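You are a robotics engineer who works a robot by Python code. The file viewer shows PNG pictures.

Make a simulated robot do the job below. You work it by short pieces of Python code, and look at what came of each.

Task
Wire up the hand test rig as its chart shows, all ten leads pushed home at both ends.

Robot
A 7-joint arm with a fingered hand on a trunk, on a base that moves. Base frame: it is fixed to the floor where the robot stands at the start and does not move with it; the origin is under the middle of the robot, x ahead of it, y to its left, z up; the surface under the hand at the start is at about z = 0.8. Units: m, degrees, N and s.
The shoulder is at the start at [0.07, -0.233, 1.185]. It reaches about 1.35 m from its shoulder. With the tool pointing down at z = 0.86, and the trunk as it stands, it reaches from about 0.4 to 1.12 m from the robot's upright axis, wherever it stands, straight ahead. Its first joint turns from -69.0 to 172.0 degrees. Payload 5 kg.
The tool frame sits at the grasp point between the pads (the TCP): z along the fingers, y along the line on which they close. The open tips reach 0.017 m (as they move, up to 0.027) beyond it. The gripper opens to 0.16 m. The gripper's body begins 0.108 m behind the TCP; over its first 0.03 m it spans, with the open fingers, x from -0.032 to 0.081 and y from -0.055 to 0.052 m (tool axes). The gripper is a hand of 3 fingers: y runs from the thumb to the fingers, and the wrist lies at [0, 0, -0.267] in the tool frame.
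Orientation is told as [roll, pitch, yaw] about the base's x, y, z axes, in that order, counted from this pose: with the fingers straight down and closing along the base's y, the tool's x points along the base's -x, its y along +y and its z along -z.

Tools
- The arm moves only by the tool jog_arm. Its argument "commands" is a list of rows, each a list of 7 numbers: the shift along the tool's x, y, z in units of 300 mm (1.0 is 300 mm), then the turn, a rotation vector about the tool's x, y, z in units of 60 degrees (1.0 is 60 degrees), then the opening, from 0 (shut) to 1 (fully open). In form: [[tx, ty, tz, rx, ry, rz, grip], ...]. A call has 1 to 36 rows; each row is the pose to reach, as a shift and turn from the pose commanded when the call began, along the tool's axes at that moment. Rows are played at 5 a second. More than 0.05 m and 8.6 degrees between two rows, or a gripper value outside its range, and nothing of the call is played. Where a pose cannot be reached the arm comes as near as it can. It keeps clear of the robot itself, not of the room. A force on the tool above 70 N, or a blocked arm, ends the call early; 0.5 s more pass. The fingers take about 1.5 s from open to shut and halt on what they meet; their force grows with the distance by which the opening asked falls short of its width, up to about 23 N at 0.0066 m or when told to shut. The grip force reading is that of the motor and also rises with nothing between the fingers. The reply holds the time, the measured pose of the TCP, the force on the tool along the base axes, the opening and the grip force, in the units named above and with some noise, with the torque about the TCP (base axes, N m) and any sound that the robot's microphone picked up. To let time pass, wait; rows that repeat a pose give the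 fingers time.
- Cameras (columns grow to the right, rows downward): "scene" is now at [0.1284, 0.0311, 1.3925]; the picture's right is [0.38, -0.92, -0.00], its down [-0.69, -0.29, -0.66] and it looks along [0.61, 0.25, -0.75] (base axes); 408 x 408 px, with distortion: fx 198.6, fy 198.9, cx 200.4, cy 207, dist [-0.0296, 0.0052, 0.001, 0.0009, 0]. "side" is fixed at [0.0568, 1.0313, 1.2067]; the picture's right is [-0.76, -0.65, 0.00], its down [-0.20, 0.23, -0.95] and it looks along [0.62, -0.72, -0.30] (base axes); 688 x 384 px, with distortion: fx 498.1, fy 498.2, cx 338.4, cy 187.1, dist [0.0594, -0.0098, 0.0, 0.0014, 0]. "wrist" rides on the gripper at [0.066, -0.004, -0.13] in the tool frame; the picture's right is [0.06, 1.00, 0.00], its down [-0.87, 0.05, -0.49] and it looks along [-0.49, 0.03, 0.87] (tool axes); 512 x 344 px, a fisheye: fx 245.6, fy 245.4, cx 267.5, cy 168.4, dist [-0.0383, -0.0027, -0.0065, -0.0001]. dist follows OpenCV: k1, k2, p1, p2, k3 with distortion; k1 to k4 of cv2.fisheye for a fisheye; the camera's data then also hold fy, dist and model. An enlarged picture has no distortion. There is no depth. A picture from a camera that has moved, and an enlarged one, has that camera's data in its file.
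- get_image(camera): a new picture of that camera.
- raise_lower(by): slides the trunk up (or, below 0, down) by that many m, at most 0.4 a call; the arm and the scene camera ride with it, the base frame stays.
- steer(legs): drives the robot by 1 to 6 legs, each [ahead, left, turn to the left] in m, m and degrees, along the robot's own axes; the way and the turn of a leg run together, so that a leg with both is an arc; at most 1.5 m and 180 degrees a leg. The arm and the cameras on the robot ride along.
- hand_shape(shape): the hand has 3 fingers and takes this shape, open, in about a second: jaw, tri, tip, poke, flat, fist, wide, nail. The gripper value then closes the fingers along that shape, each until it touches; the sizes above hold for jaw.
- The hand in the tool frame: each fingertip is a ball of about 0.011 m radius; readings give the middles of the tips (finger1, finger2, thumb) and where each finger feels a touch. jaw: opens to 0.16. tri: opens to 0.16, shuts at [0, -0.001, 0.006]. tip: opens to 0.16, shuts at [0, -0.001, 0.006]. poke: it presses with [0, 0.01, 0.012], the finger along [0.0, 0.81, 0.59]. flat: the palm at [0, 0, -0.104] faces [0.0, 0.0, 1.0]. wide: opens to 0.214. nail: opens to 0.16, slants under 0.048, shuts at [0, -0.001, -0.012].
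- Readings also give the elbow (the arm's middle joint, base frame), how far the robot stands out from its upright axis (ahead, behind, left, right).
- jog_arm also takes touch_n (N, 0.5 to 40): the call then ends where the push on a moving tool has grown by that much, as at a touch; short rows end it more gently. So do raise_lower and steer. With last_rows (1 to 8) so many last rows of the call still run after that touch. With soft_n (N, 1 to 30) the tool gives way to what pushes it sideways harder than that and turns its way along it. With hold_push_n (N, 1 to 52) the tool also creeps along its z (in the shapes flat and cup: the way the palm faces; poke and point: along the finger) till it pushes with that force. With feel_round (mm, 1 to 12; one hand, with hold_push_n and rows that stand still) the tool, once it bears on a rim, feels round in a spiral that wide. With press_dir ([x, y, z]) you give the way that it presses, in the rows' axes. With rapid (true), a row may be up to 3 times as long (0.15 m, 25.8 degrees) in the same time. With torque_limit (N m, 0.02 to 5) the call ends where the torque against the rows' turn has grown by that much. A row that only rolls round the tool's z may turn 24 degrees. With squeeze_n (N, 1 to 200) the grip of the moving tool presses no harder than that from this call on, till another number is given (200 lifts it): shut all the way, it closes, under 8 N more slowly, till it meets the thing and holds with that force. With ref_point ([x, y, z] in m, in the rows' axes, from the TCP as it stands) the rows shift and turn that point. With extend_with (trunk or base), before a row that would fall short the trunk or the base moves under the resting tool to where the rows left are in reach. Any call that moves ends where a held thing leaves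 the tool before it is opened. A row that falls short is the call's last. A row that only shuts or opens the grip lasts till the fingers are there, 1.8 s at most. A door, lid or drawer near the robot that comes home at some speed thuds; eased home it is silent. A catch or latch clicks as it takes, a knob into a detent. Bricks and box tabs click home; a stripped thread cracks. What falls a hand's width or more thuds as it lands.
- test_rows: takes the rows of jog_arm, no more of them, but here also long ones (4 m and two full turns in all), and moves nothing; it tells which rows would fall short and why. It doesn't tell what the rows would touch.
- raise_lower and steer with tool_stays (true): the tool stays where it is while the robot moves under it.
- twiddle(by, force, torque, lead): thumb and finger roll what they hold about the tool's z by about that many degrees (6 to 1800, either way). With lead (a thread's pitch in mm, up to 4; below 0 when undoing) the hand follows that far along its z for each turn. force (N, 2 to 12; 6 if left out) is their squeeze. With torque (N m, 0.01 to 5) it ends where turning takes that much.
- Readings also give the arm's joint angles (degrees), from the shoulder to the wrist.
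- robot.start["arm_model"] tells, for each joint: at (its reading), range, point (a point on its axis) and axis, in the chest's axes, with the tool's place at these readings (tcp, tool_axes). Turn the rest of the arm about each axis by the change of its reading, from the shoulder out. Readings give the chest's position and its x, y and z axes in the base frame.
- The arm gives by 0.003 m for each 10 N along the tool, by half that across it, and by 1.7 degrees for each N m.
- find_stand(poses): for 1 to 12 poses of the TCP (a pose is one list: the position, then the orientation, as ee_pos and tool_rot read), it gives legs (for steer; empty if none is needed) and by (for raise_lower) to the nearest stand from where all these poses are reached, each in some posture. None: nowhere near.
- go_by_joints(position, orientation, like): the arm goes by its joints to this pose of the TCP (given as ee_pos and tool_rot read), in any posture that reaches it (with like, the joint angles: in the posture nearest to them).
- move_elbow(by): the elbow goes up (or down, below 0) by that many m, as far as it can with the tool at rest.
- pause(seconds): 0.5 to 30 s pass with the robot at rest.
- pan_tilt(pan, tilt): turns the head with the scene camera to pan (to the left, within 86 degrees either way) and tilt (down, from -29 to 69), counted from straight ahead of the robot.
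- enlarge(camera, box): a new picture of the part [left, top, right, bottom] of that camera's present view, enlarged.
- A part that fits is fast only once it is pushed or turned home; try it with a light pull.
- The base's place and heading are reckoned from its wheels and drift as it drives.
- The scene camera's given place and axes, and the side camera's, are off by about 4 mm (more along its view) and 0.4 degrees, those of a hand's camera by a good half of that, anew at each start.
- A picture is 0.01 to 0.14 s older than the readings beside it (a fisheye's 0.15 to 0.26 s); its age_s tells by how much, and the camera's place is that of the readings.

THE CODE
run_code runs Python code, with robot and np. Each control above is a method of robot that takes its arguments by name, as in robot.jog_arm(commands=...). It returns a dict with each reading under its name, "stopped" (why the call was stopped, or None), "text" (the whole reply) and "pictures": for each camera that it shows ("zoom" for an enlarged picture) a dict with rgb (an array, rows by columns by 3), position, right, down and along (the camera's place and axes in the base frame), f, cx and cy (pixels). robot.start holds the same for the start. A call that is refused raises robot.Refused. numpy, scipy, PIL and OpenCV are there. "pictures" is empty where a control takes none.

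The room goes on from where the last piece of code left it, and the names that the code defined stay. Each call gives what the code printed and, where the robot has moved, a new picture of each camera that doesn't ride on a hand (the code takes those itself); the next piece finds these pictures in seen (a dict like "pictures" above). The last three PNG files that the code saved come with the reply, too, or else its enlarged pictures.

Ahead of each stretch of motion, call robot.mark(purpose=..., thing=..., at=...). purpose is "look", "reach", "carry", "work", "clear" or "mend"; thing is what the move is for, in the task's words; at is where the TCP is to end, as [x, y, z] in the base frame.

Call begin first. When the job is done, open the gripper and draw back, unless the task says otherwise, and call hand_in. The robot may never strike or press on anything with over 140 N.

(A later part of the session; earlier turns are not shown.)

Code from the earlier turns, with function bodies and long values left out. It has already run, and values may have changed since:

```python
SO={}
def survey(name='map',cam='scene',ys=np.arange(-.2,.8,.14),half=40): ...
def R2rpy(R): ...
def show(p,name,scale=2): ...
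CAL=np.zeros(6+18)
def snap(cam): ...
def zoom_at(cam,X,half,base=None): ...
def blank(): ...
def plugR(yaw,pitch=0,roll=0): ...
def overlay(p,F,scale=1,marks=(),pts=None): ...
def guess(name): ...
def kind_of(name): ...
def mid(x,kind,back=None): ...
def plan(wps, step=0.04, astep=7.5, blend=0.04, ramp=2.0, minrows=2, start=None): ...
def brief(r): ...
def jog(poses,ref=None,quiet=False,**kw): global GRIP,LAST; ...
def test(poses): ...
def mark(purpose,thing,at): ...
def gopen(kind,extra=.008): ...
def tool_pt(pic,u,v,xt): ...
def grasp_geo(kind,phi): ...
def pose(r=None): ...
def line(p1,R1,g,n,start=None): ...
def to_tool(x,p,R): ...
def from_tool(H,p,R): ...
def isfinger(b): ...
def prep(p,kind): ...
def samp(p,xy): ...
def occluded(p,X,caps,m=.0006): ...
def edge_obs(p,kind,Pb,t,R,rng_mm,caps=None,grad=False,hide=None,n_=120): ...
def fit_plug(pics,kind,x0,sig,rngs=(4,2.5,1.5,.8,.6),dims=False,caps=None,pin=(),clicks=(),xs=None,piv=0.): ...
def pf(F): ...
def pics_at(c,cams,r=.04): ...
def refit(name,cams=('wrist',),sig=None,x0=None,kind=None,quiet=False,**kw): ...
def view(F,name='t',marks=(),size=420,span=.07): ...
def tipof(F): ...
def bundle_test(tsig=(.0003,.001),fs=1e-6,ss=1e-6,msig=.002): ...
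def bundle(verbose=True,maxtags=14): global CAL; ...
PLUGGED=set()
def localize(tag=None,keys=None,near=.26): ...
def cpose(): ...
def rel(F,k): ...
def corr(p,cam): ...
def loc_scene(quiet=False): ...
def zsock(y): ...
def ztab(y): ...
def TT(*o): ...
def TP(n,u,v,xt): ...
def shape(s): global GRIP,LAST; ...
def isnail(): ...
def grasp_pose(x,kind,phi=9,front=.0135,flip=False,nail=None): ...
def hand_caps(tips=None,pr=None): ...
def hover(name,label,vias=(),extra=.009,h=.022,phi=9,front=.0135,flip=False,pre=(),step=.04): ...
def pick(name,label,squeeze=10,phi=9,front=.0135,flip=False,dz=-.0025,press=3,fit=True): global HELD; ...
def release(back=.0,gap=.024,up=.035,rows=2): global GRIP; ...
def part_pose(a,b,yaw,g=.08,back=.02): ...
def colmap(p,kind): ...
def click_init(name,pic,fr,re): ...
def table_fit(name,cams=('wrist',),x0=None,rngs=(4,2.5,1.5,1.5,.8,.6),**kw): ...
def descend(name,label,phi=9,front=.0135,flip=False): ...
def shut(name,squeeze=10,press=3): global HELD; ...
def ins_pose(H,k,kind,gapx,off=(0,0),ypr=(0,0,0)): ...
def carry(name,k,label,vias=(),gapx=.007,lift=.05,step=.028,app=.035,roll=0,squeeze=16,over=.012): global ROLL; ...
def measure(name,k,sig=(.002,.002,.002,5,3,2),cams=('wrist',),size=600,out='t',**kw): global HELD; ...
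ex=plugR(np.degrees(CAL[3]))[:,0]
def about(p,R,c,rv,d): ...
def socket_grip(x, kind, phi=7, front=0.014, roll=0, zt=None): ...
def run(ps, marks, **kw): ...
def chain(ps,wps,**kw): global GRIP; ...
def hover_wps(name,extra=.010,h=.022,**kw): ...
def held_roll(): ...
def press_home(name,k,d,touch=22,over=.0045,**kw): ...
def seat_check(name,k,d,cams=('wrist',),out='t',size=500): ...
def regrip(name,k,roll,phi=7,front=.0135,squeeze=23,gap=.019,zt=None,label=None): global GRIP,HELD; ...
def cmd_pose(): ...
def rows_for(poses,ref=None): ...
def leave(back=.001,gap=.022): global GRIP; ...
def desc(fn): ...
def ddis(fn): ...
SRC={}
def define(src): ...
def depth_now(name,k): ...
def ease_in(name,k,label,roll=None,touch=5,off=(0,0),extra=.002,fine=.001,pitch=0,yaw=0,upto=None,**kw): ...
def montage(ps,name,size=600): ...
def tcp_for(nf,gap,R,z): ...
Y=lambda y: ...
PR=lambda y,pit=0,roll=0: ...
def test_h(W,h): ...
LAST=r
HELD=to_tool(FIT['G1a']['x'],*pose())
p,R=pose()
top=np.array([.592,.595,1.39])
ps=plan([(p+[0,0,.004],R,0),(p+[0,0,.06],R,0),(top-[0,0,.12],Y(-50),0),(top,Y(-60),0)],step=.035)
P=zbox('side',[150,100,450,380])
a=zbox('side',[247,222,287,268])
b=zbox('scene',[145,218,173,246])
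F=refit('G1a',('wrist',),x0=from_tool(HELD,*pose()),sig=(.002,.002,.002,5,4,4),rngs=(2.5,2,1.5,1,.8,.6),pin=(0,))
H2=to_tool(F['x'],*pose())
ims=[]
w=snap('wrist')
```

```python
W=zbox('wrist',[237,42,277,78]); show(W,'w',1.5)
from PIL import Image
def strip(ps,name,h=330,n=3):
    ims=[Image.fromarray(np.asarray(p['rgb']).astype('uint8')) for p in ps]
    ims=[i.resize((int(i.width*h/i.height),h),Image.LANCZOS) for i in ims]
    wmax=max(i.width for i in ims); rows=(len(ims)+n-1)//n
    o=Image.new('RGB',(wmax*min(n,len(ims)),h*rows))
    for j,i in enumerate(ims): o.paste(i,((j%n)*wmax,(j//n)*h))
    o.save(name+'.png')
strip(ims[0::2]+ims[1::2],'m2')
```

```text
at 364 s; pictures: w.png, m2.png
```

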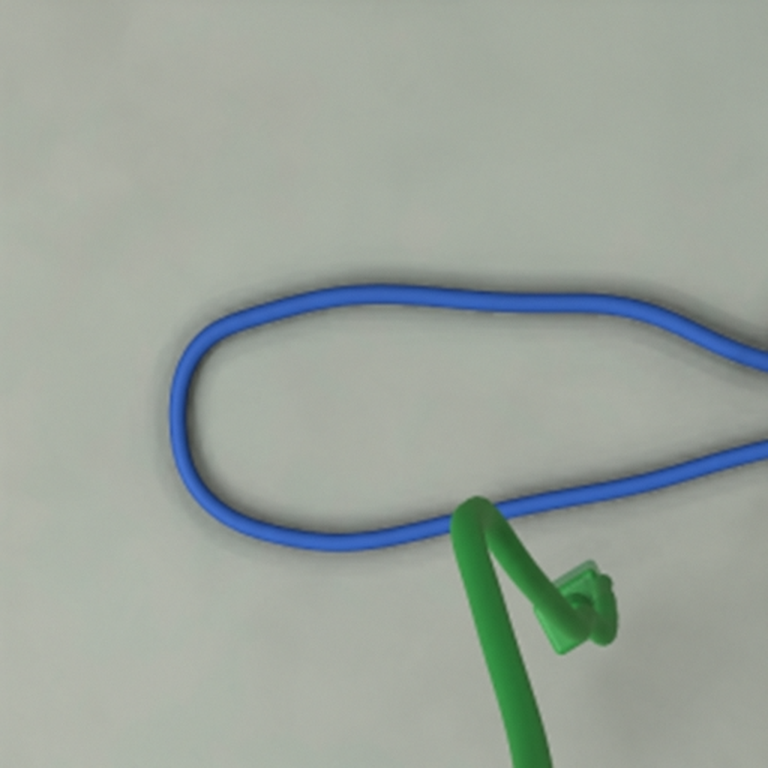

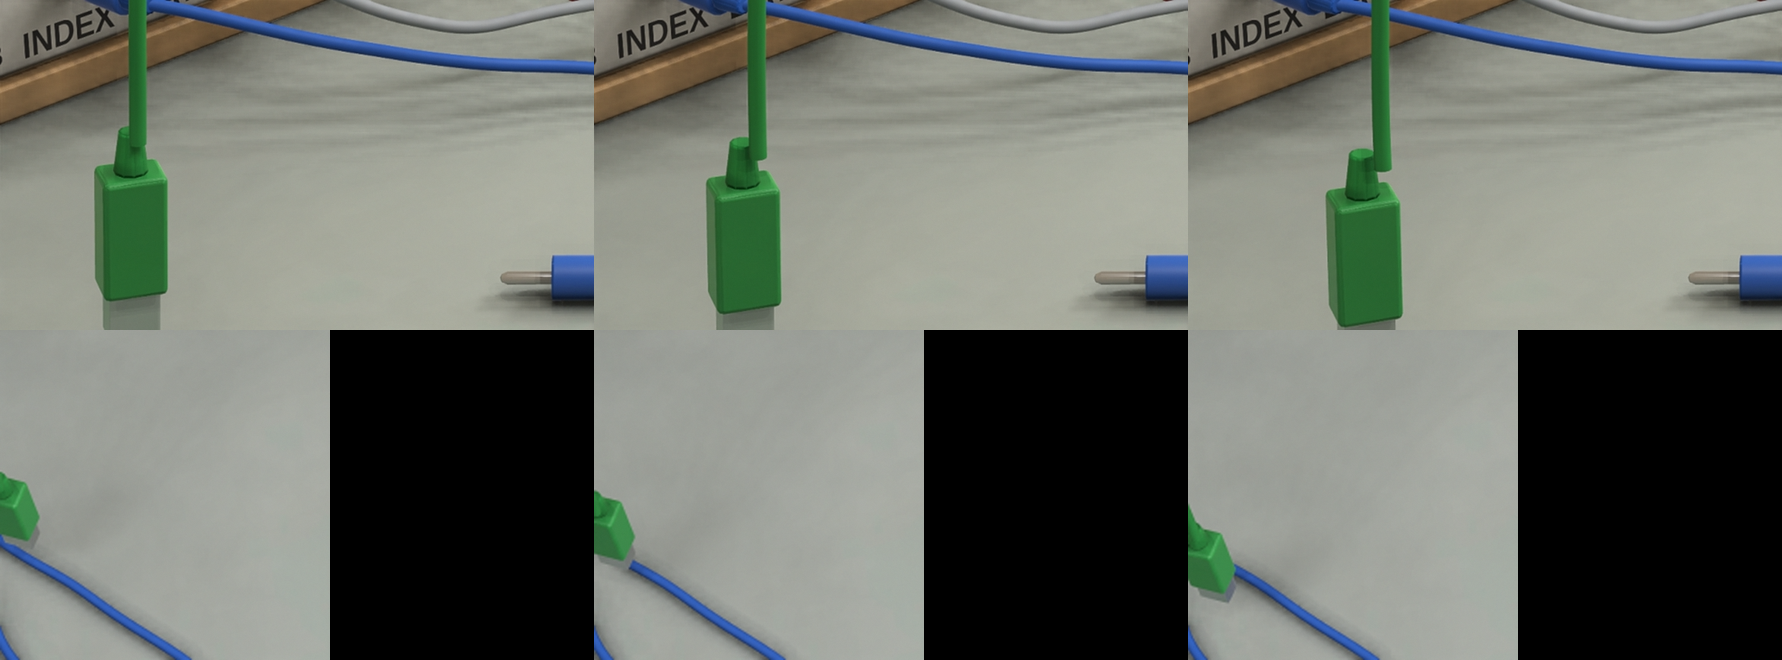

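```python
HELD=H2
p,R=pose()
def smooth_seg(p0,R0,p1,R1,n,nr=7,g=0):
    # trapezoid with ramps of one pendulum period
    from scipy.spatial.transform import Rotation as Ro, Slerp
    v=np.convolve(np.ones(n-nr+1),np.ones(nr)); s=np.cumsum(v)/v.sum(); sl=Slerp([0,1],Ro.from_matrix([R0,R1]))
    return [(np.array(p0)+(np.array(p1)-p0)*t,sl(min(t,1)).as_matrix(),g) for t in s]
A=np.array([.665,.185,1.385])
ps=smooth_seg(p,R,A,Y(0),17)
for i,q in enumerate(ps): ps[i]=(q[0]+[0,0,.05*np.sin(np.pi*min(1,(i+1)/17))**1],q[1],0)
ps+=[(np.array(q),Y(0),0) for q in [(.665,.185,1.362),(.663,.183,1.343),(.655,.175,1.332),(.64,.16,1.324),(.62,.14,1.315),(.598,.118,1.303),(.58,.10,1.285),(.567,.085,1.262),(.56,.077,1.24)]]
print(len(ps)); print(test(ps))
pi,Ri=ins_pose(HELD,'S2I','g',-.0125,(0,0),(0,0,-1)); print(pi,R2rpy(Ri)); 
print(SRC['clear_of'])
```

```text
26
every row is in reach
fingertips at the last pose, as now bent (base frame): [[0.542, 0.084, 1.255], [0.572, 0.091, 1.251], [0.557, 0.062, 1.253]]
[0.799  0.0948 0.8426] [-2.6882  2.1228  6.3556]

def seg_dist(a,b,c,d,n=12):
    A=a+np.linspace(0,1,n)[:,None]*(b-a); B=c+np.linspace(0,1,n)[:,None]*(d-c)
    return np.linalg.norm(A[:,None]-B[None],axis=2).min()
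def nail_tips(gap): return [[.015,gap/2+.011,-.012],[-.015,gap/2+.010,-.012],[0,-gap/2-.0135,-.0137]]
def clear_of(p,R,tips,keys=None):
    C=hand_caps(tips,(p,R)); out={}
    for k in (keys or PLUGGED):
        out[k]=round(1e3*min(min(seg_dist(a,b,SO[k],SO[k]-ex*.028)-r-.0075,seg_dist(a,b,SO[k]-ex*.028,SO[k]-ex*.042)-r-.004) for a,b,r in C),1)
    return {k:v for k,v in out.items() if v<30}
at 368 s; pictures: scene, side
```

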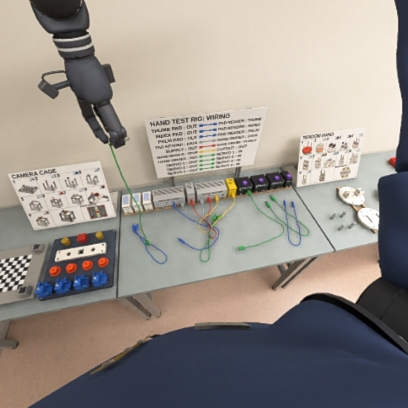

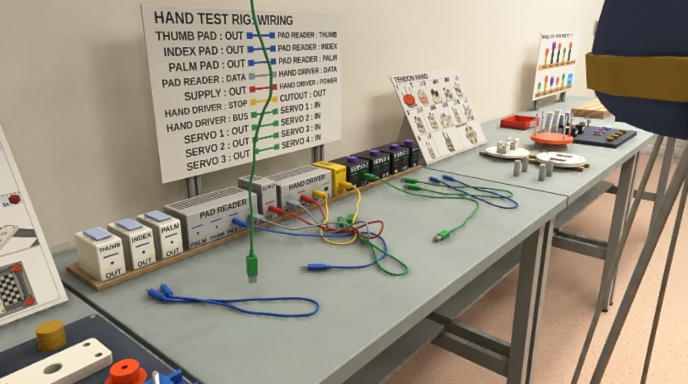

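```python
mark('carry','green lead 2',ps[-1][0])
r=jog(ps)
a=zoom_at('side',[.61,.16,.81],30); b=zoom_at('scene',[.61,.16,.81],25); strip([a,b],'m',500)
```

```text
ee_pos: [0.5574, 0.0782, 1.2429] | tool_rot: [-0.1, 0.1, -0.3] | ft_force: [-0.7, -0.3, -0.7] | torque: [0.01, 0.03, 0.01] | finger_gap: 0.002 | grasp_force: 11.1 | fingertips: [[0.0144, 0.0065, -0.0142], [-0.0156, 0.0131, -0.0098], [0.0002, -0.016, -0.0115]] | touch: [-, [-0.009, 0.0066, -0.001], [-0.0071, -0.0083, -0.0013]] | joint angles: [145.4, 60.9, -141.3, 130.3, -74.8, 17.8, 60.7] | joints allow a turn about the tool's z of: [110.0, -230.0]
at 374 s; pictures: scene, side, m.png
```

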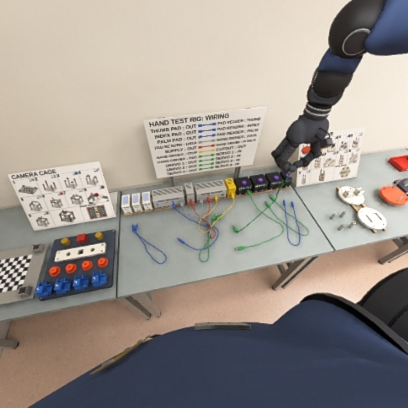

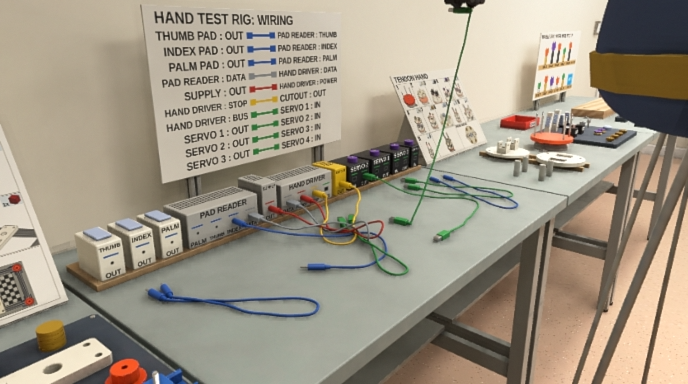

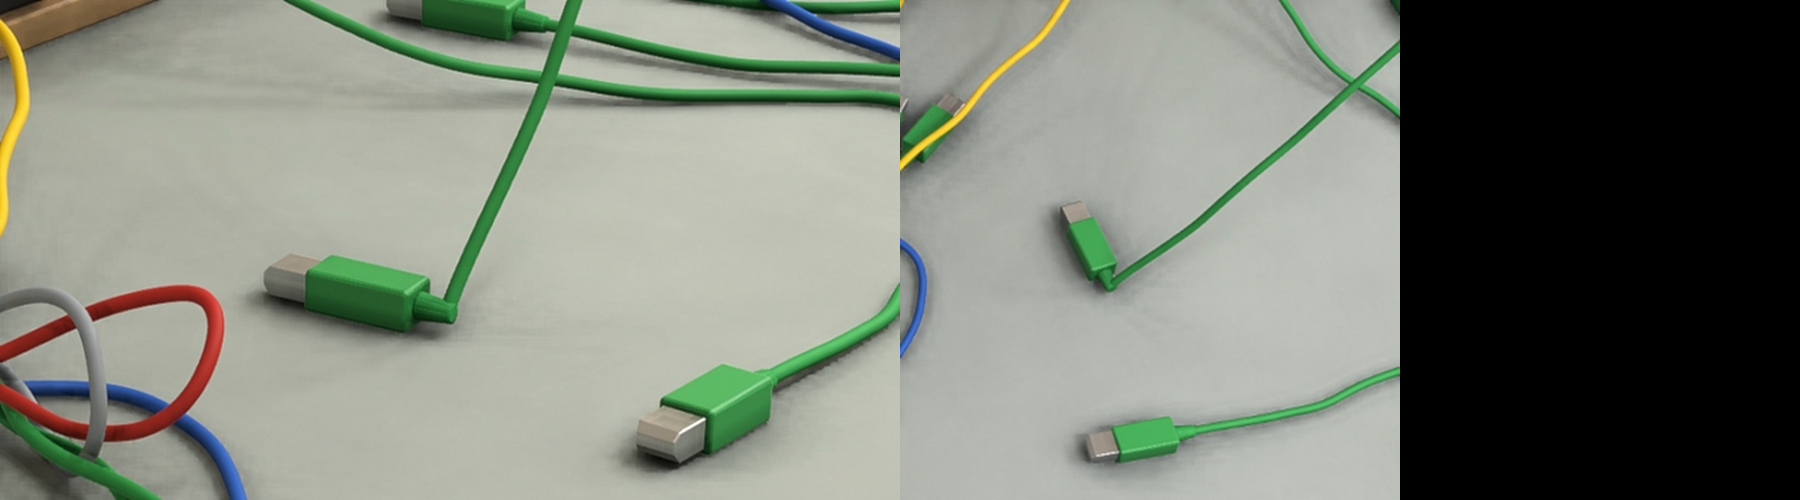

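```python
loc_scene(quiet=True)
color_init('G1b','scene',near=np.array([.635,.18,.805]),r=.035)
F=table_fit('G1b',cams=('scene','side')); view(F,'t',size=500)
a=zoom_at('side',[.51,.215,.805],12); b=zoom_at('side',mid(F['x'],'g'),12); strip([a,b],'m',450)
```

```text
G1b x [0.6324 0.1893 0.8043] ypr [6.  0.  0.1] sd [0.1  0.13 0.09 0.43 0.1  0.19] n [(0, 0, 110), (1, 0, 110)] rms 0.27 dims [29.4 14.8 12.1] pl 12.5
at 376 s; pictures: t.png, m.png
```

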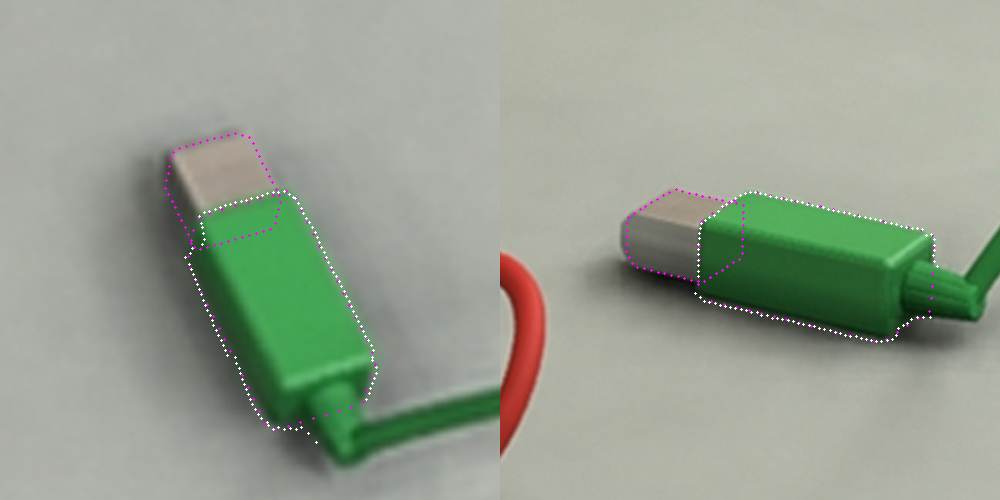

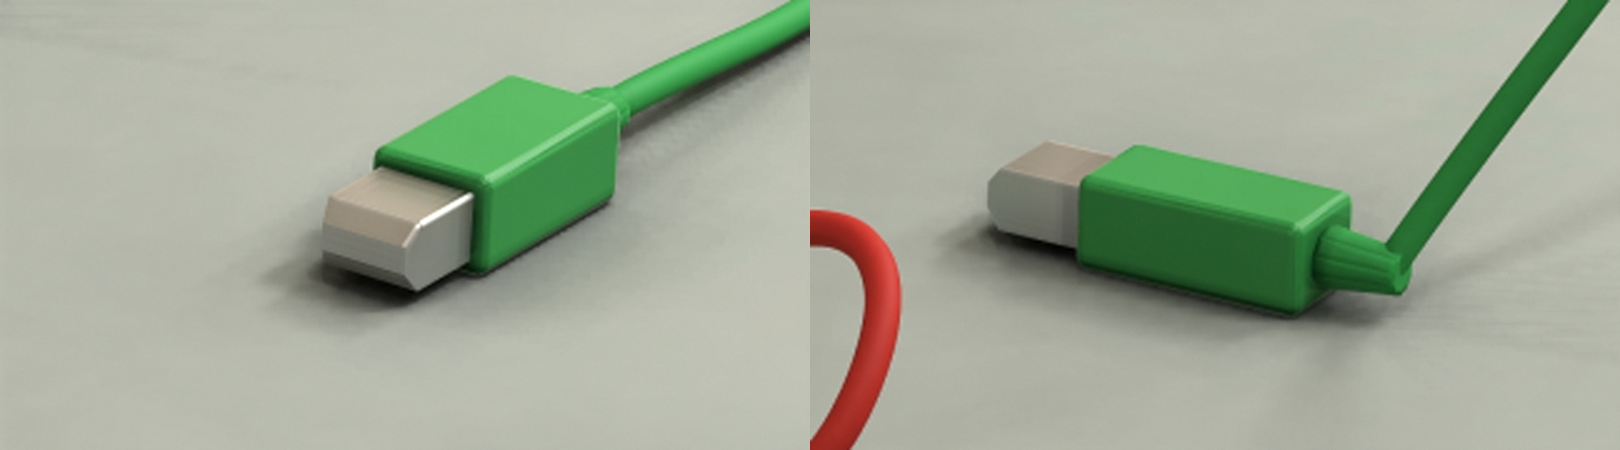

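```python
F=refit('G1a',('wrist',),x0=from_tool(HELD,*pose()),sig=(.002,.002,.002,5,4,4),rngs=(2.5,2,1.5,1,.8,.6),pin=(0,))
HELD=to_tool(F['x'],*pose()); print(HELD[0]*1e3,R2rpy(HELD[1])); view(F,'t',size=500)
tips=LAST['fingertips']
for ro in (-2,-1,0,1):
    pi,Ri=ins_pose(HELD,'S2I','g',-.0125,(0,0),(0,0,ro)); print(ro,R2rpy(Ri),clear_of(pi,Ri,tips),clear_of(pi,Ri,nail_tips(.012)))
pi,Ri=ins_pose(HELD,'S2I','g',.006,(0,0),(0,0,-1)); print(pi)
ps=plan([(np.array([.56,.04,1.12]),Y(3),0),(np.array([.64,.06,.99]),Y(5),0),(pi+[-.04,0,.035],Ri,0),(pi+[-.015,0,.003],Ri,0),(pi,Ri,0)],step=.03,blend=.03); ps+=[ps[-1]]
print(len(ps),np.round([q[0] for q in ps],3)); print(test(ps))
```

```text
G1a x [0.5855 0.0728 1.2397] ypr [-6.4  2.3  2.6] sd [0.24 0.06 0.32 0.19 0.49 0.71] n [(0, 0, 41), (0, 1, 31)] rms 0.31 dims [29.4 14.8 12.1] pl 12.5
[-27.0786  -4.7163   2.9031] [-2.6257 -2.5184  6.2937]
-2 [-4.3278  3.0021  6.3512] {'CUT': np.float64(2.6), 'S2O': np.float64(3.5)} {'CUT': np.float64(2.8), 'S2O': np.float64(5.6)}
-1 [-3.3321  2.8958  6.4024] {'CUT': np.float64(3.4), 'S2O': np.float64(2.8)} {'CUT': np.float64(3.7), 'S2O': np.float64(4.8)}
0 [-2.3366  2.7886  6.4518] {'CUT': np.float64(4.1), 'S2O': np.float64(2.1)} {'CUT': np.float64(4.5), 'S2O': np.float64(4.1)}
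1 [-1.3414  2.6805  6.4993] {'CUT': np.float64(4.9), 'S2O': np.float64(1.4)} {'CUT': np.float64(5.4), 'S2O': np.float64(3.4)}
[0.7804 0.095  0.8425]
20 [[0.559 0.075 1.235]
 [0.559 0.069 1.214]
 [0.559 0.06  1.187]
 [0.56  0.052 1.159]
 [0.561 0.045 1.131]
 [0.57  0.043 1.106]
 [0.584 0.046 1.081]
 [0.599 0.05  1.056]
 [0.614 0.054 1.032]
 [0.629 0.057 1.008]
 [0.646 0.062 0.984]
 [0.664 0.068 0.963]
 [0.683 0.075 0.942]
 [0.702 0.082 0.921]
 [0.721 0.088 0.9  ]
 [0.739 0.094 0.878]
 [0.757 0.095 0.856]
 [0.774 0.095 0.844]
 [0.78  0.095 0.843]
 [0.78  0.095 0.843]]
every row is in reach
fingertips at the last pose, as now bent (base frame): [[0.766, 0.1, 0.856], [0.794, 0.11, 0.85], [0.783, 0.079, 0.855]]
at 376 s; pictures: scene, side, t.png
```

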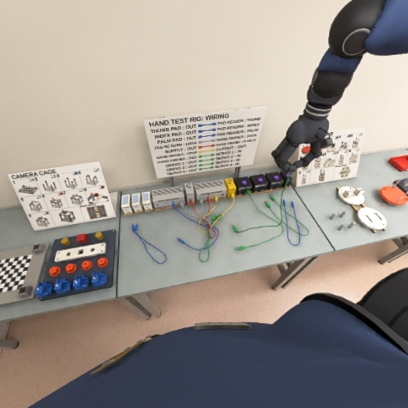

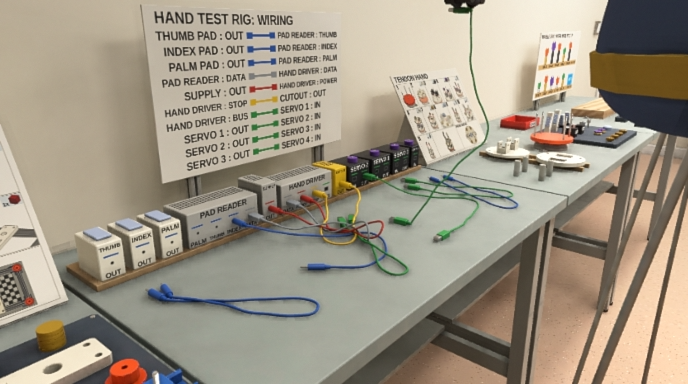

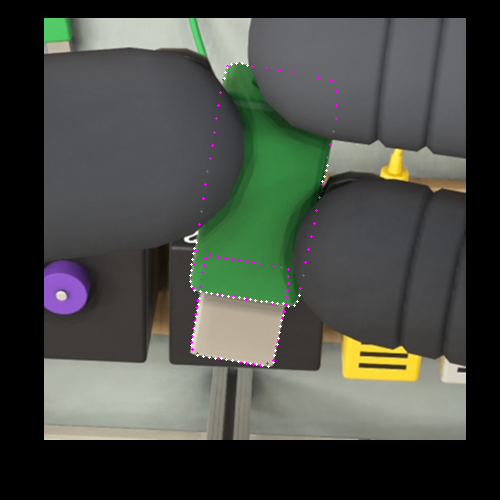

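```python
def to_socket(name,k,label,vias,gapx=.005,ypr=(0,0,0),step=.03,pre=(),**kw):
    pi,Ri=ins_pose(HELD,k,kind_of(name),gapx,(0,0),ypr)
    W=[(np.array(q,float),R if R is not None else Ri,0) for q,R in vias]+[(pi+[-.04,0,.035],Ri,0),(pi+[-.015,0,.003],Ri,0),(pi,Ri,0)]
    ps=plan(W,step=step,blend=.03); ps+=[ps[-1]]*2
    mark('carry',label,pi); return jog(ps,**kw)
r=to_socket('G1a','S2I','green lead 2, first plug',[([.56,.04,1.12],Y(3)),([.64,.06,.99],Y(5))])
F=measure('G1a','S2I'); print(HELD[0]*1e3,R2rpy(HELD[1])); c=frame_fit('S2I'); print(tip_err('G1a','S2I')*1e3)
```

```text
ee_pos: [0.7822, 0.095, 0.8419] | tool_rot: [-2.3, 2.6, 6.2] | ft_force: [0.7, 0.7, 0.1] | mean force: [0.02, -0.16, -0.24] | torque: [-0.03, -0.01, 0.02] | finger_gap: 0.0015 | grasp_force: 11.7 | fingertips: [[0.0144, 0.0065, -0.0142], [-0.0156, 0.0131, -0.0098], [0.0002, -0.016, -0.0115]] | touch: [-, [-0.0093, 0.0075, -0.001], [-0.007, -0.0078, -0.0009]] | joint angles: [88.5, 42.5, -123.5, 85.7, -59.0, 0.8, 37.9] | joints allow a turn about the tool's z of: [140.0, -220.0]
loc ['S2I', 'S3I'] [ 0.4  0.2 -0.9] [0.05 0.01 0.05] res 0.03
G1a x [0.8102 0.0924 0.8353] ypr [-0.  -0.4 -1.6] sd [0.23 0.06 0.34 0.17 0.5  0.7 ] n [(0, 0, 36), (0, 1, 30)] rms 0.17 dims [29.4 14.8 12.1] pl 12.5
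tip-S2I [-3.51 -0.81 -3.34] mm, ypr [-0.3 -0.4 -1.6] in tool [-27.2976  -4.5979   3.5726]
[-27.2976  -4.5979   3.5726] [-0.8861 -2.0707  6.398 ]
frame S2I n 48 dy,dz 0.05 0.02 mm, scale -0.0026, rms 0.054
[-3.5121 -0.8119 -3.3415]
at 380 s; pictures: scene, side, t.png
```

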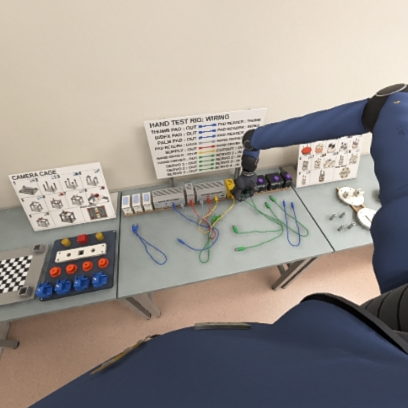

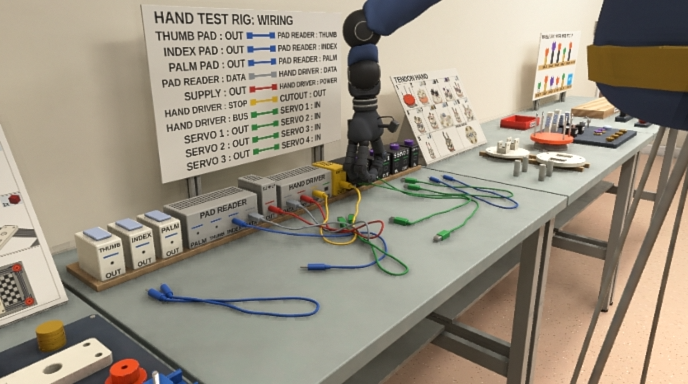

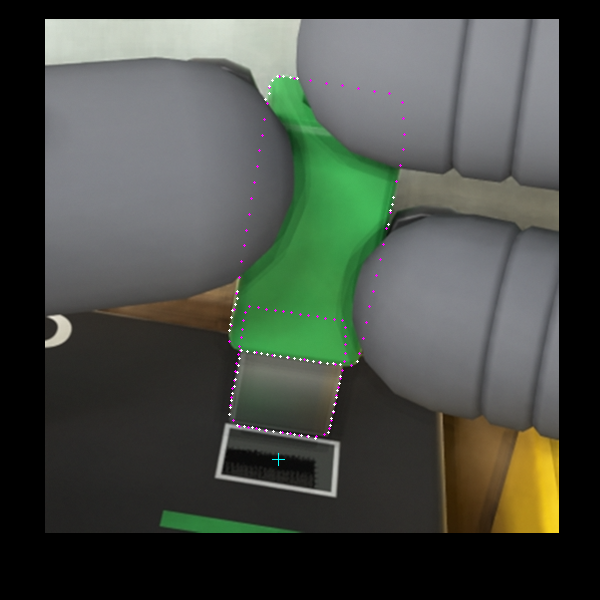

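```python
mark('work','green lead 2, first plug',ins_pose(HELD,'S2I','g',-.0125)[0])
trim('G1a','S2I',off=(0,-.0003),tol=.00045,n=2)
F=measure('G1a','S2I'); print(HELD[0]*1e3,R2rpy(HELD[1]))
```

```text
loc ['S2I', 'S3I'] [ 0.4  0.2 -0.9] [0.05 0.01 0.05] res 0.03
 tip [-3.51 -0.81 -3.04]
loc ['S3I'] [0.7 0.4 0. ] [ 0.02 -0.03  0.06] res 0.02
 tip [-3.17  0.01  1.19]
loc ['S3I'] [-0.6 -0.  -0.4] [ 0.02  0.04 -0.04] res 0.02
 tip [-2.89 -0.01 -0.41]
loc ['S3I'] [-0.6 -0.  -0.4] [ 0.02  0.04 -0.04] res 0.02
G1a x [0.8105 0.0932 0.838 ] ypr [-0.1 -2.  -1.8] sd [0.27 0.04 0.38 0.16 0.5  0.57] n [(0, 0, 32), (0, 1, 32)] rms 0.17 dims [29.4 14.8 12.1] pl 12.5
tip-S2I [-3.14 -0.03 -0.94] mm, ypr [-0.4 -2.  -1.8] in tool [-27.0529  -4.5887   3.4635]
[-27.0529  -4.5887   3.4635] [-0.7968 -0.4757  6.3528]
at 382 s; pictures: scene, side, t.png
```

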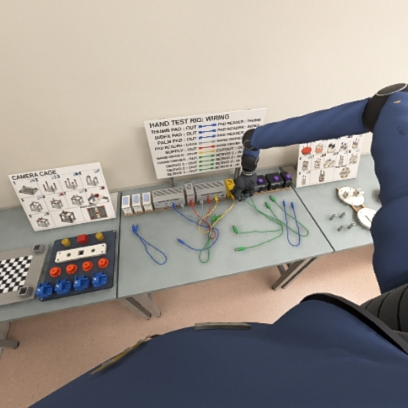

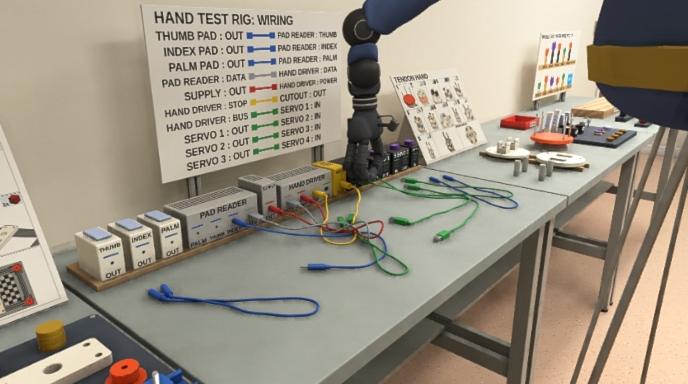

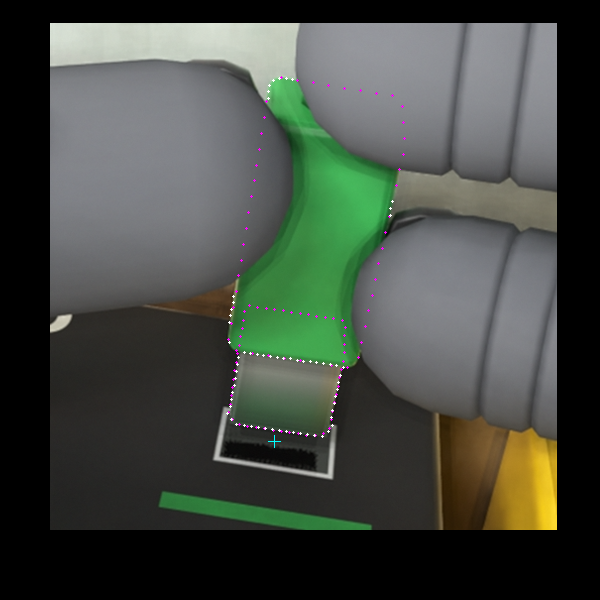

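```python
def slide(name,k,dz=0,dy=0,upto=.0105,touch=3.5):
    p,R=cmd_pose(); g0=depth_now(name,k); ps=[]; g=g0
    while g<upto-1e-6:
        g=min(g+(.0015 if g<.003 else .0025),upto); ps.append((p+ex*(g-g0)+[0,dy,dz],R,0))
    r=jog(ps,touch_n=touch); d=depth_now(name,k); print('depth by pose %.1f'%(d*1e3)); return d
d=slide('G1a','S2I',dz=.0007)
d=seat('G1a','S2I',d)
```

```text
ee_pos: [0.7902, 0.0954, 0.8433] | tool_rot: [-2.3, 2.6, 6.2] | ft_force: [-0.1, -0.5, -0.7] | torque: [0.0, -0.03, 0.01] | finger_gap: 0.0015 | grasp_force: 11.3 | fingertips: [[0.0144, 0.0065, -0.0142], [-0.0156, 0.0131, -0.0098], [0.0002, -0.016, -0.0115]] | touch: [-, [-0.0092, 0.0069, -0.0018], [-0.0067, -0.0088, -0.0002]] | joint angles: [88.5, 42.0, -123.1, 84.7, -59.3, 1.3, 37.5] | joints allow a turn about the tool's z of: [140.0, -220.0] | stopped in row 7: the force on the tool changed by as much as was asked; the commanded pose now lies on the row's line, as far along as the tool got
depth by pose 3.7
loc ['S1O', 'S3I'] [ 0.4 -0.  -0.3] [ 0.04 -0.01  0.04] res 0.07
tip-S2I [ 3.88  0.35 -0.16] mm, ypr [-0.3 -0.8 -1.6] depth 3.9 of 12.5 in tool [-26.9129  -4.4186   3.7613] rms 0.19
at 384 s; pictures: scene, side, t.png
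```

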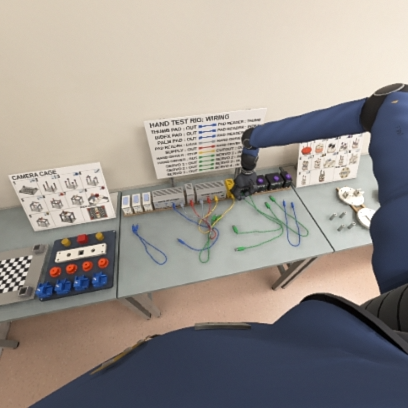

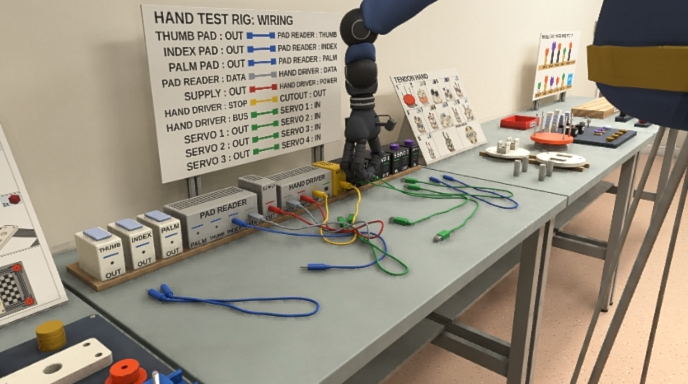

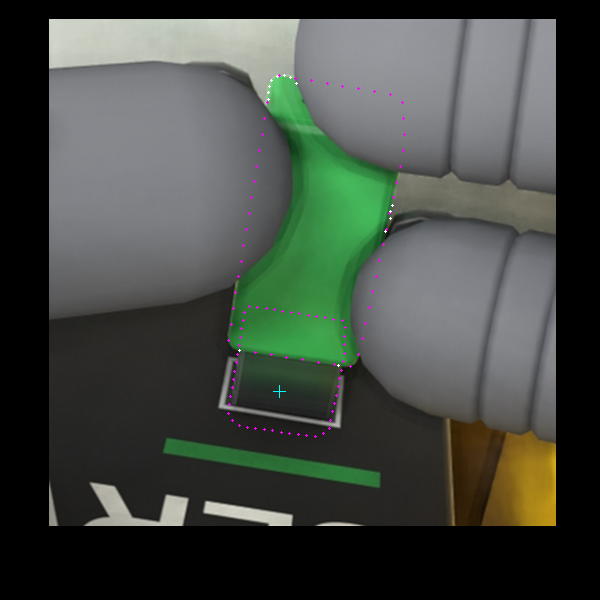

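```python
ok=press('G1a','S2I',d,over=.006); print(ok)
d=seat('G1a','S2I',.0125 if ok else depth_now('G1a','S2I'))
```

```text
ee_pos: [0.8018, 0.0947, 0.8439] | tool_rot: [-2.1, 2.7, 6.1] | ft_force: [-4.8, -0.5, 0.9] | torque: [0.07, -0.03, 0.02] | finger_gap: 0.0001 | grasp_force: 22.9 | fingertips: [[0.0151, -0.0004, -0.017], [-0.0151, 0.0147, -0.0091], [0.0004, -0.0146, -0.0121]] | touch: [-, [-0.0113, 0.008, 0.0003], [-0.0061, -0.0064, -0.0012]] | joint angles: [88.2, 41.1, -122.8, 82.5, -59.5, 2.3, 36.5] | joints allow a turn about the tool's z of: [140.0, -210.0]
False
loc ['S1O', 'S3I'] [-1.3  0.1 -1.9] [ 0.08  0.09 -0.01] res 0.08
tip-S2I [19.43 -0.3  -0.13] mm, ypr [-1.1 -0.6 -0.7] depth 19.4 of 12.5 in tool [-30.4955  -4.156    2.7734] rms 0.12
at 386 s; pictures: scene, side, t.png
```

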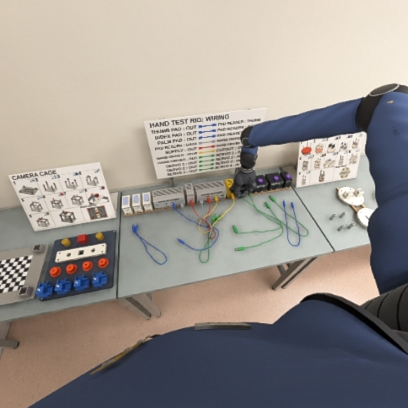

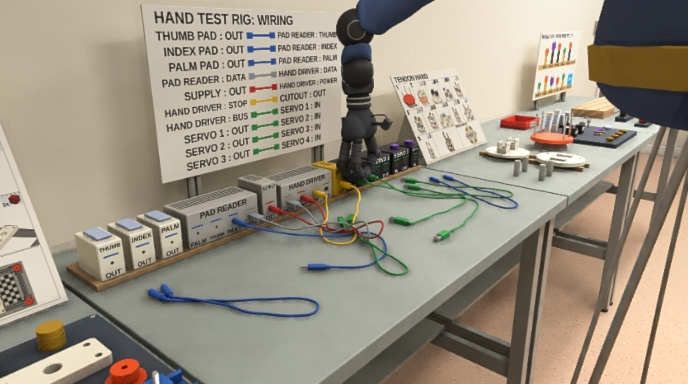

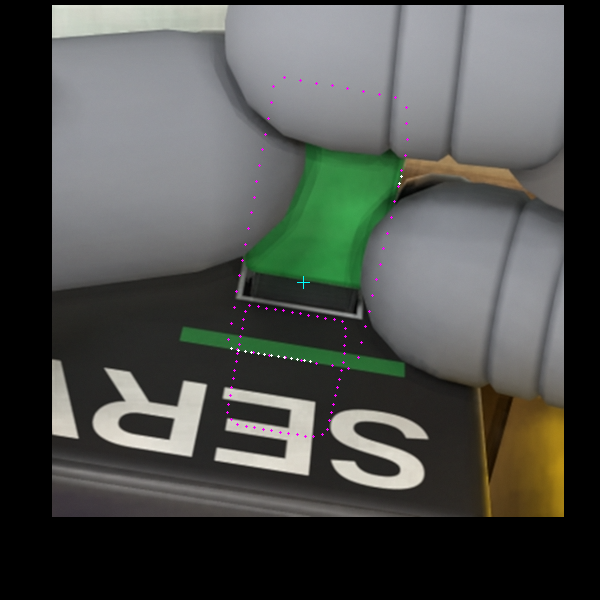

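```python
d=seat('G1a','S2I',.008)
print(LAST['text'][:700])
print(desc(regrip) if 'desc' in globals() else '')
```

```text
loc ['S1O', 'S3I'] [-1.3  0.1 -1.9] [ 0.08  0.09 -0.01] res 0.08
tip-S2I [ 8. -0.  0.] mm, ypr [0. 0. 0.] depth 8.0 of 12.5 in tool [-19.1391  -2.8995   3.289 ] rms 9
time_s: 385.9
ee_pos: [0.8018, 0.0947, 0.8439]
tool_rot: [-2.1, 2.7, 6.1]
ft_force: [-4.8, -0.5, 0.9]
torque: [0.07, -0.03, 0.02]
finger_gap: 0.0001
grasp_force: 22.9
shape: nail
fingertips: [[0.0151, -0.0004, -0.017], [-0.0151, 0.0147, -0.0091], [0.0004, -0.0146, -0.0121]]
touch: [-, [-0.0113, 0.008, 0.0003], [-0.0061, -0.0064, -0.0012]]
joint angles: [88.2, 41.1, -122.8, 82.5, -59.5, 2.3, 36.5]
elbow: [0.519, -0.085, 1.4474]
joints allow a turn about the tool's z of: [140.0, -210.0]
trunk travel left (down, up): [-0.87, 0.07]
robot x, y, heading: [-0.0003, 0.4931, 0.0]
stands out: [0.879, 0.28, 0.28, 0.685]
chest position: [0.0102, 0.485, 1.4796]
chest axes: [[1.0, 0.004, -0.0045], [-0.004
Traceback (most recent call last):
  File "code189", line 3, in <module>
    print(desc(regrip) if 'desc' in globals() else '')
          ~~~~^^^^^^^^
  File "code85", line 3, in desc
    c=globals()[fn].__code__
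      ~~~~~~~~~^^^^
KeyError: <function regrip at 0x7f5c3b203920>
at 386 s; pictures: t.png
```

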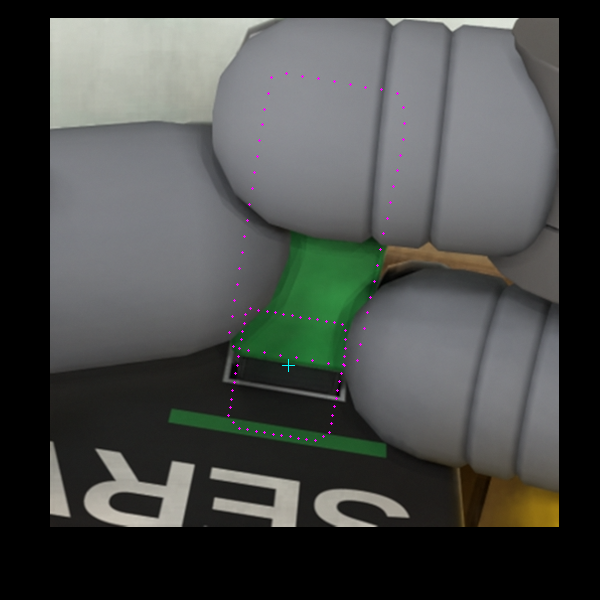

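```python
def box_clear(p,R,tips,keys=None):
    # clearance of the hand's capsules from seated plugs, with their true sections
    C=hand_caps(tips,(p,R)); out={}; Rm=plugR(np.degrees(CAL[3]))
    for k in (keys or PLUGGED):
        rd=k in('TH','IX','PA','R_PA','R_TH','R_IX','SUP','D_POW','D_STOP','CUT'); best=1
        for a,b,r in C:
            Q=((a+np.linspace(0,1,25)[:,None]*(b-a))-SO[k])@Rm
            dx=np.maximum(np.maximum(-.030-Q[:,0],Q[:,0]),0)
            if rd: dd=np.hypot(dx,np.maximum(np.hypot(Q[:,1],Q[:,2])-.0062,0))
            else: dd=np.sqrt(dx**2+np.maximum(abs(Q[:,1])-.0064,0)**2+np.maximum(abs(Q[:,2])-.005,0)**2)-.001
            db=np.hypot(np.maximum(np.maximum(-.042-Q[:,0],Q[:,0]),0),np.hypot(Q[:,1],Q[:,2]))-.0035
            best=min(best,(np.minimum(dd,db)-r).min())
        if best<.02: out[k]=round(float(best*1e3),1)
    return out
def face_clear(p,R,tips,k):
    C=hand_caps(tips,(p,R)); best=1
    for a,b,r in C:
        Q=(a+np.linspace(0,1,25)[:,None]*(b-a))-SO[k]; dz=np.maximum(Q[:,2]-.044,0)
        best=min(best,(np.hypot(np.maximum(-Q@ex,0),dz)-r).min())
    return round(float(best*1e3),1)
xh=np.r_[SO['S2I'],np.degrees(CAL[3]),0,0]
tp=[[0.0149,0.0074,-0.0131],[-0.0148,0.0124,-0.01],[-0.0005,-0.0164,-0.0134]]
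print('now',box_clear(*pose(),LAST['fingertips']),face_clear(*pose(),LAST['fingertips'],'S2I'))
for ro in (-2,-4,-6):
  for zin in (0,.001):
    for pit in (0,-6):
        x=xh.copy(); x[5]=ro; x[4]=pit; pg,Rg=gpose(x,zin=zin,phi=6,front=.0115)
        pg=pg+(mid(xh,'g',.019)-mid(x,'g',.019))
        print(ro,zin,pit,np.round(to_tool(xh,pg,Rg)[0]*1e3,1),box_clear(pg,Rg,tp),box_clear(pg-ex*.0045,Rg,nail_tips(.012)),face_clear(pg,Rg,tp,'S2I'))
blank()
```

```text
now {'CUT': 4.7, 'S2O': 3.8} -1.2
-2 0 0 [-26.4  -3.5  -0. ] {'CUT': 4.5, 'S2O': 0.9} {'CUT': 3.8, 'S2O': 1.2} 2.2
-2 0 -6 [-26.3  -3.5  -2. ] {'CUT': 4.2, 'S2O': 1.0} {'CUT': 3.4, 'S2O': 1.5} -0.4
-2 0.001 0 [-26.4  -3.5   1. ] {'CUT': 5.2, 'S2O': 1.9} {'CUT': 4.6, 'S2O': 2.2} 2.2
-2 0.001 -6 [-26.3  -3.5  -1. ] {'CUT': 4.9, 'S2O': 2.0} {'CUT': 4.2, 'S2O': 2.5} -0.5
-4 0 0 [-26.4  -3.5   0. ] {'CUT': 3.1, 'S2O': 2.2} {'CUT': 2.2, 'S2O': 2.4} 2.2
-4 0 -6 [-26.3  -3.6  -2. ] {'CUT': 2.8, 'S2O': 2.4} {'CUT': 1.8, 'S2O': 2.7} -0.9
-4 0.001 0 [-26.4  -3.5   1. ] {'CUT': 3.8, 'S2O': 3.2} {'CUT': 3.0, 'S2O': 3.4} 2.2
-4 0.001 -6 [-26.3  -3.6  -1. ] {'CUT': 3.5, 'S2O': 3.4} {'CUT': 2.6, 'S2O': 3.7} -0.5
-6 0 0 [-26.4  -3.5   0. ] {'CUT': 1.8, 'S2O': 3.6} {'CUT': 0.6, 'S2O': 3.7} 2.2
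-6 0 -6 [-26.3  -3.7  -2. ] {'CUT': 1.5, 'S2O': 3.8} {'CUT': 0.3, 'S2O': 4.0} -1.4
-6 0.001 0 [-26.4  -3.5   1. ] {'CUT': 2.4, 'S2O': 4.6} {'CUT': 1.4, 'S2O': 4.7} 2.2
-6 0.001 -6 [-26.3  -3.7  -1. ] {'CUT': 2.1, 'S2O': 4.7} {'CUT': 1.0, 'S2O': 5.0} -1.2
at 386 s; pictures: z.png
```

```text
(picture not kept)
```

```python
x=xh.copy(); x[:3]-=ex*.0044; x[5]=-3.5; x[4]=1.
pg,Rg=gpose(x,zin=.0003,phi=6,front=.0115); print(pg,R2rpy(Rg))
p,R=pose(); g=.012/.16
mark('mend','green lead 2, first plug',pg)
ps=[(p-ex*.001,R,g*.5),(p-ex*.002,R,g),(np.r_[(p[:2]+pg[:2])/2,p[2]],Rg,g),(pg+[0,0,.001],Rg,g),(pg,Rg,g),(pg,Rg,g)]
r=jog(ps); GRIP=g
d=seat('G1a','S2I',.008)
```

```text
[0.7951 0.0938 0.8383] [-3.5852 -0.6289  6.2618]
  ee_pos: [0.7953, 0.0941, 0.8398] | tool_rot: [-3.9, -0.9, 6.5] | ft_force: [0.2, 0.1, 0.8] | torque: [-0.01, 0.0, 0.0] | finger_gap: 0.012 | grasp_force: 0.1 | fingertips: [[0.0151, 0.0162, -0.0124], [-0.0142, 0.0174, -0.011], [-0.0003, -0.0187, -0.0129]] | touch: [-, [-0.0157, 0.0488, -0.0095], -] | joint angles: [88.0, 42.9, -122.9, 86.7, -57.4, -3.6, 38.2] | joints allow a turn about the tool's z of: [140.0, -220.0]
loc ['S1O', 'S3I'] [ 0.  -0.7  0.6] [-0.06 -0.02 -0.01] res 0.03
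tip-S2I [ 9.23 -0.42 -0.14] mm, ypr [-2.  -0.5 -1. ] depth 9.2 of 12.5 in tool [-26.8179  -3.6448   1.9808] rms 0.4
at 387 s; pictures: scene, side, t.png
```

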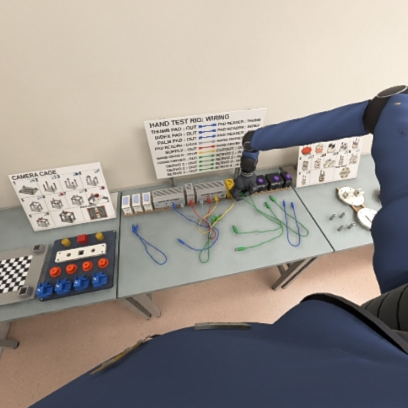

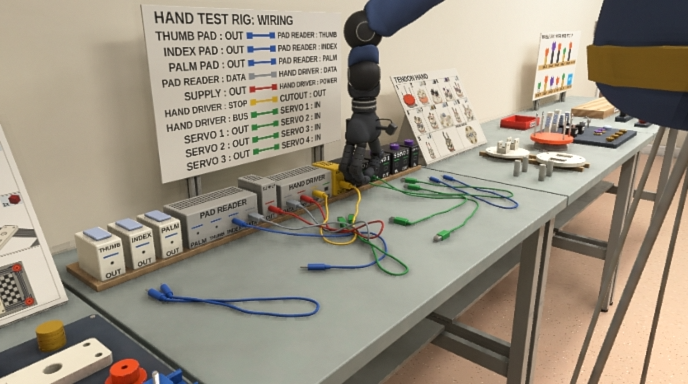

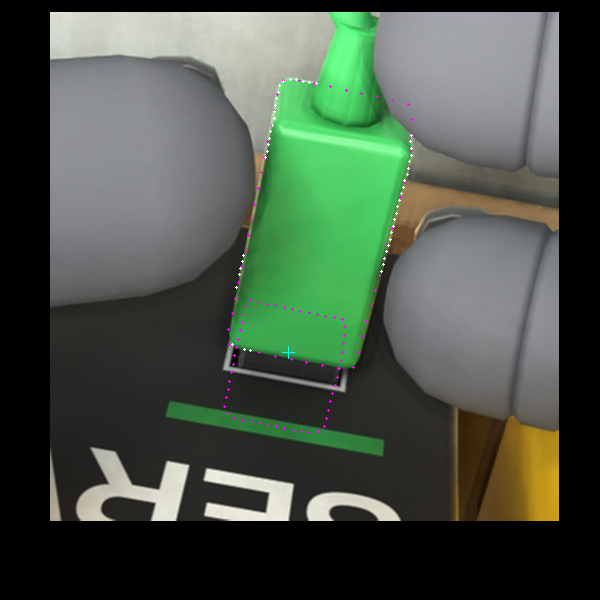

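```python
x=xh.copy(); x[:3]-=ex*.0036; x[5]=-.7; x[4]=1.
pg,Rg=gpose(x,zin=-.0003,phi=6,front=.0115); print(pg,R2rpy(Rg))
r=jog([(pg,Rg,g),(pg,Rg,g),(pg,Rg,0),(pg,Rg,0)],squeeze_n=14); GRIP=0
d=seat('G1a','S2I',.009)
```

```text
[0.796  0.0938 0.8378] [-0.8007 -0.9214  6.273 ]
  ee_pos: [0.7962, 0.0935, 0.8392] | tool_rot: [-0.6, -1.0, 5.9] | ft_force: [-0.3, -0.1, 1.4] | mean force: [-0.36, 0.19, 1.63] | torque: [-0.09, 0.0, -0.01] | finger_gap: 0.0066 | grasp_force: 4.5 | fingertips: [[0.0146, 0.0114, -0.0121], [-0.0147, 0.0153, -0.012], [0.0003, -0.016, -0.0127]] | touch: [[0.0107, 0.0051, -0.0018], [-0.0122, 0.0071, -0.0071], [-0.0033, -0.012, -0.0051]] | joint angles: [87.4, 44.2, -122.0, 86.0, -55.8, -1.1, 36.7] | joints allow a turn about the tool's z of: [140.0, -210.0]
loc ['S1O', 'S3I'] [-0.3  1.5 -0.4] [ 0.03  0.03 -0.  ] res 0.11
tip-S2I [ 9.22 -0.51  0.01] mm, ypr [-0.4  0.2  1.9] depth 9.2 of 12.5 in tool [-25.5834  -4.1464  -1.5585] rms 0.28
at 389 s; pictures: scene, side, t.png
```

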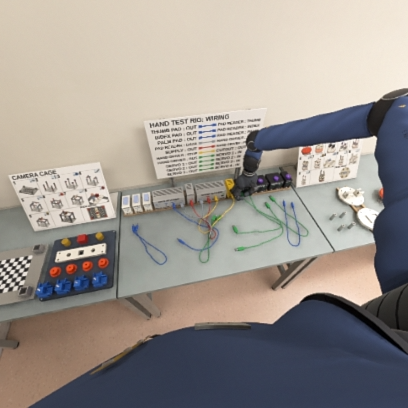

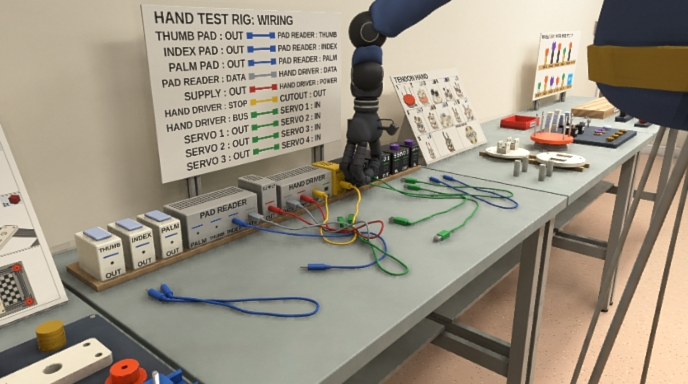

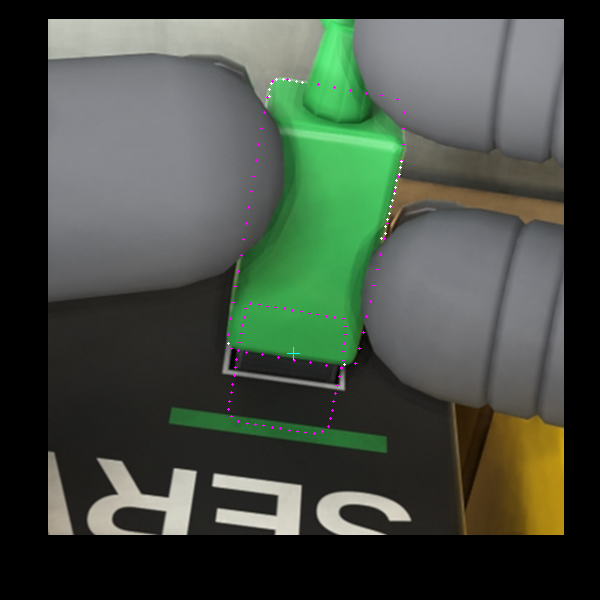

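```python
mark('work','green lead 2, first plug',pg+ex*.004)
ok=press('G1a','S2I',d,over=.006,dz=.0012); print(ok)
d=seat('G1a','S2I',.0125 if ok else .0095)
```

```text
ee_pos: [0.8033, 0.0939, 0.8391] | tool_rot: [-0.7, -1.0, 5.8] | ft_force: [-6.2, 0.5, 2.9] | torque: [0.03, -0.04, 0.0] | finger_gap: 0.0033 | grasp_force: 14.9 | fingertips: [[0.0153, 0.0079, -0.0135], [-0.0144, 0.015, -0.0112], [0.0004, -0.0155, -0.0124]] | touch: [[0.0094, -0.0008, -0.0044], [-0.0112, 0.0078, -0.0033], [-0.0069, -0.0069, -0.0024]] | joint angles: [87.3, 43.7, -121.7, 84.8, -56.0, -0.5, 36.3] | joints allow a turn about the tool's z of: [140.0, -210.0]
False
loc ['S1O', 'S3I'] [ 0.5  1.2 -1.2] [0.09 0.01 0.1 ] res 0.06
tip-S2I [9.22 0.06 0.07] mm, ypr [-1.1  0.3  0.2] depth 9.2 of 12.5 in tool [-19.1872  -2.4531   0.3894] rms 0.4
at 391 s; pictures: scene, side, t.png
```

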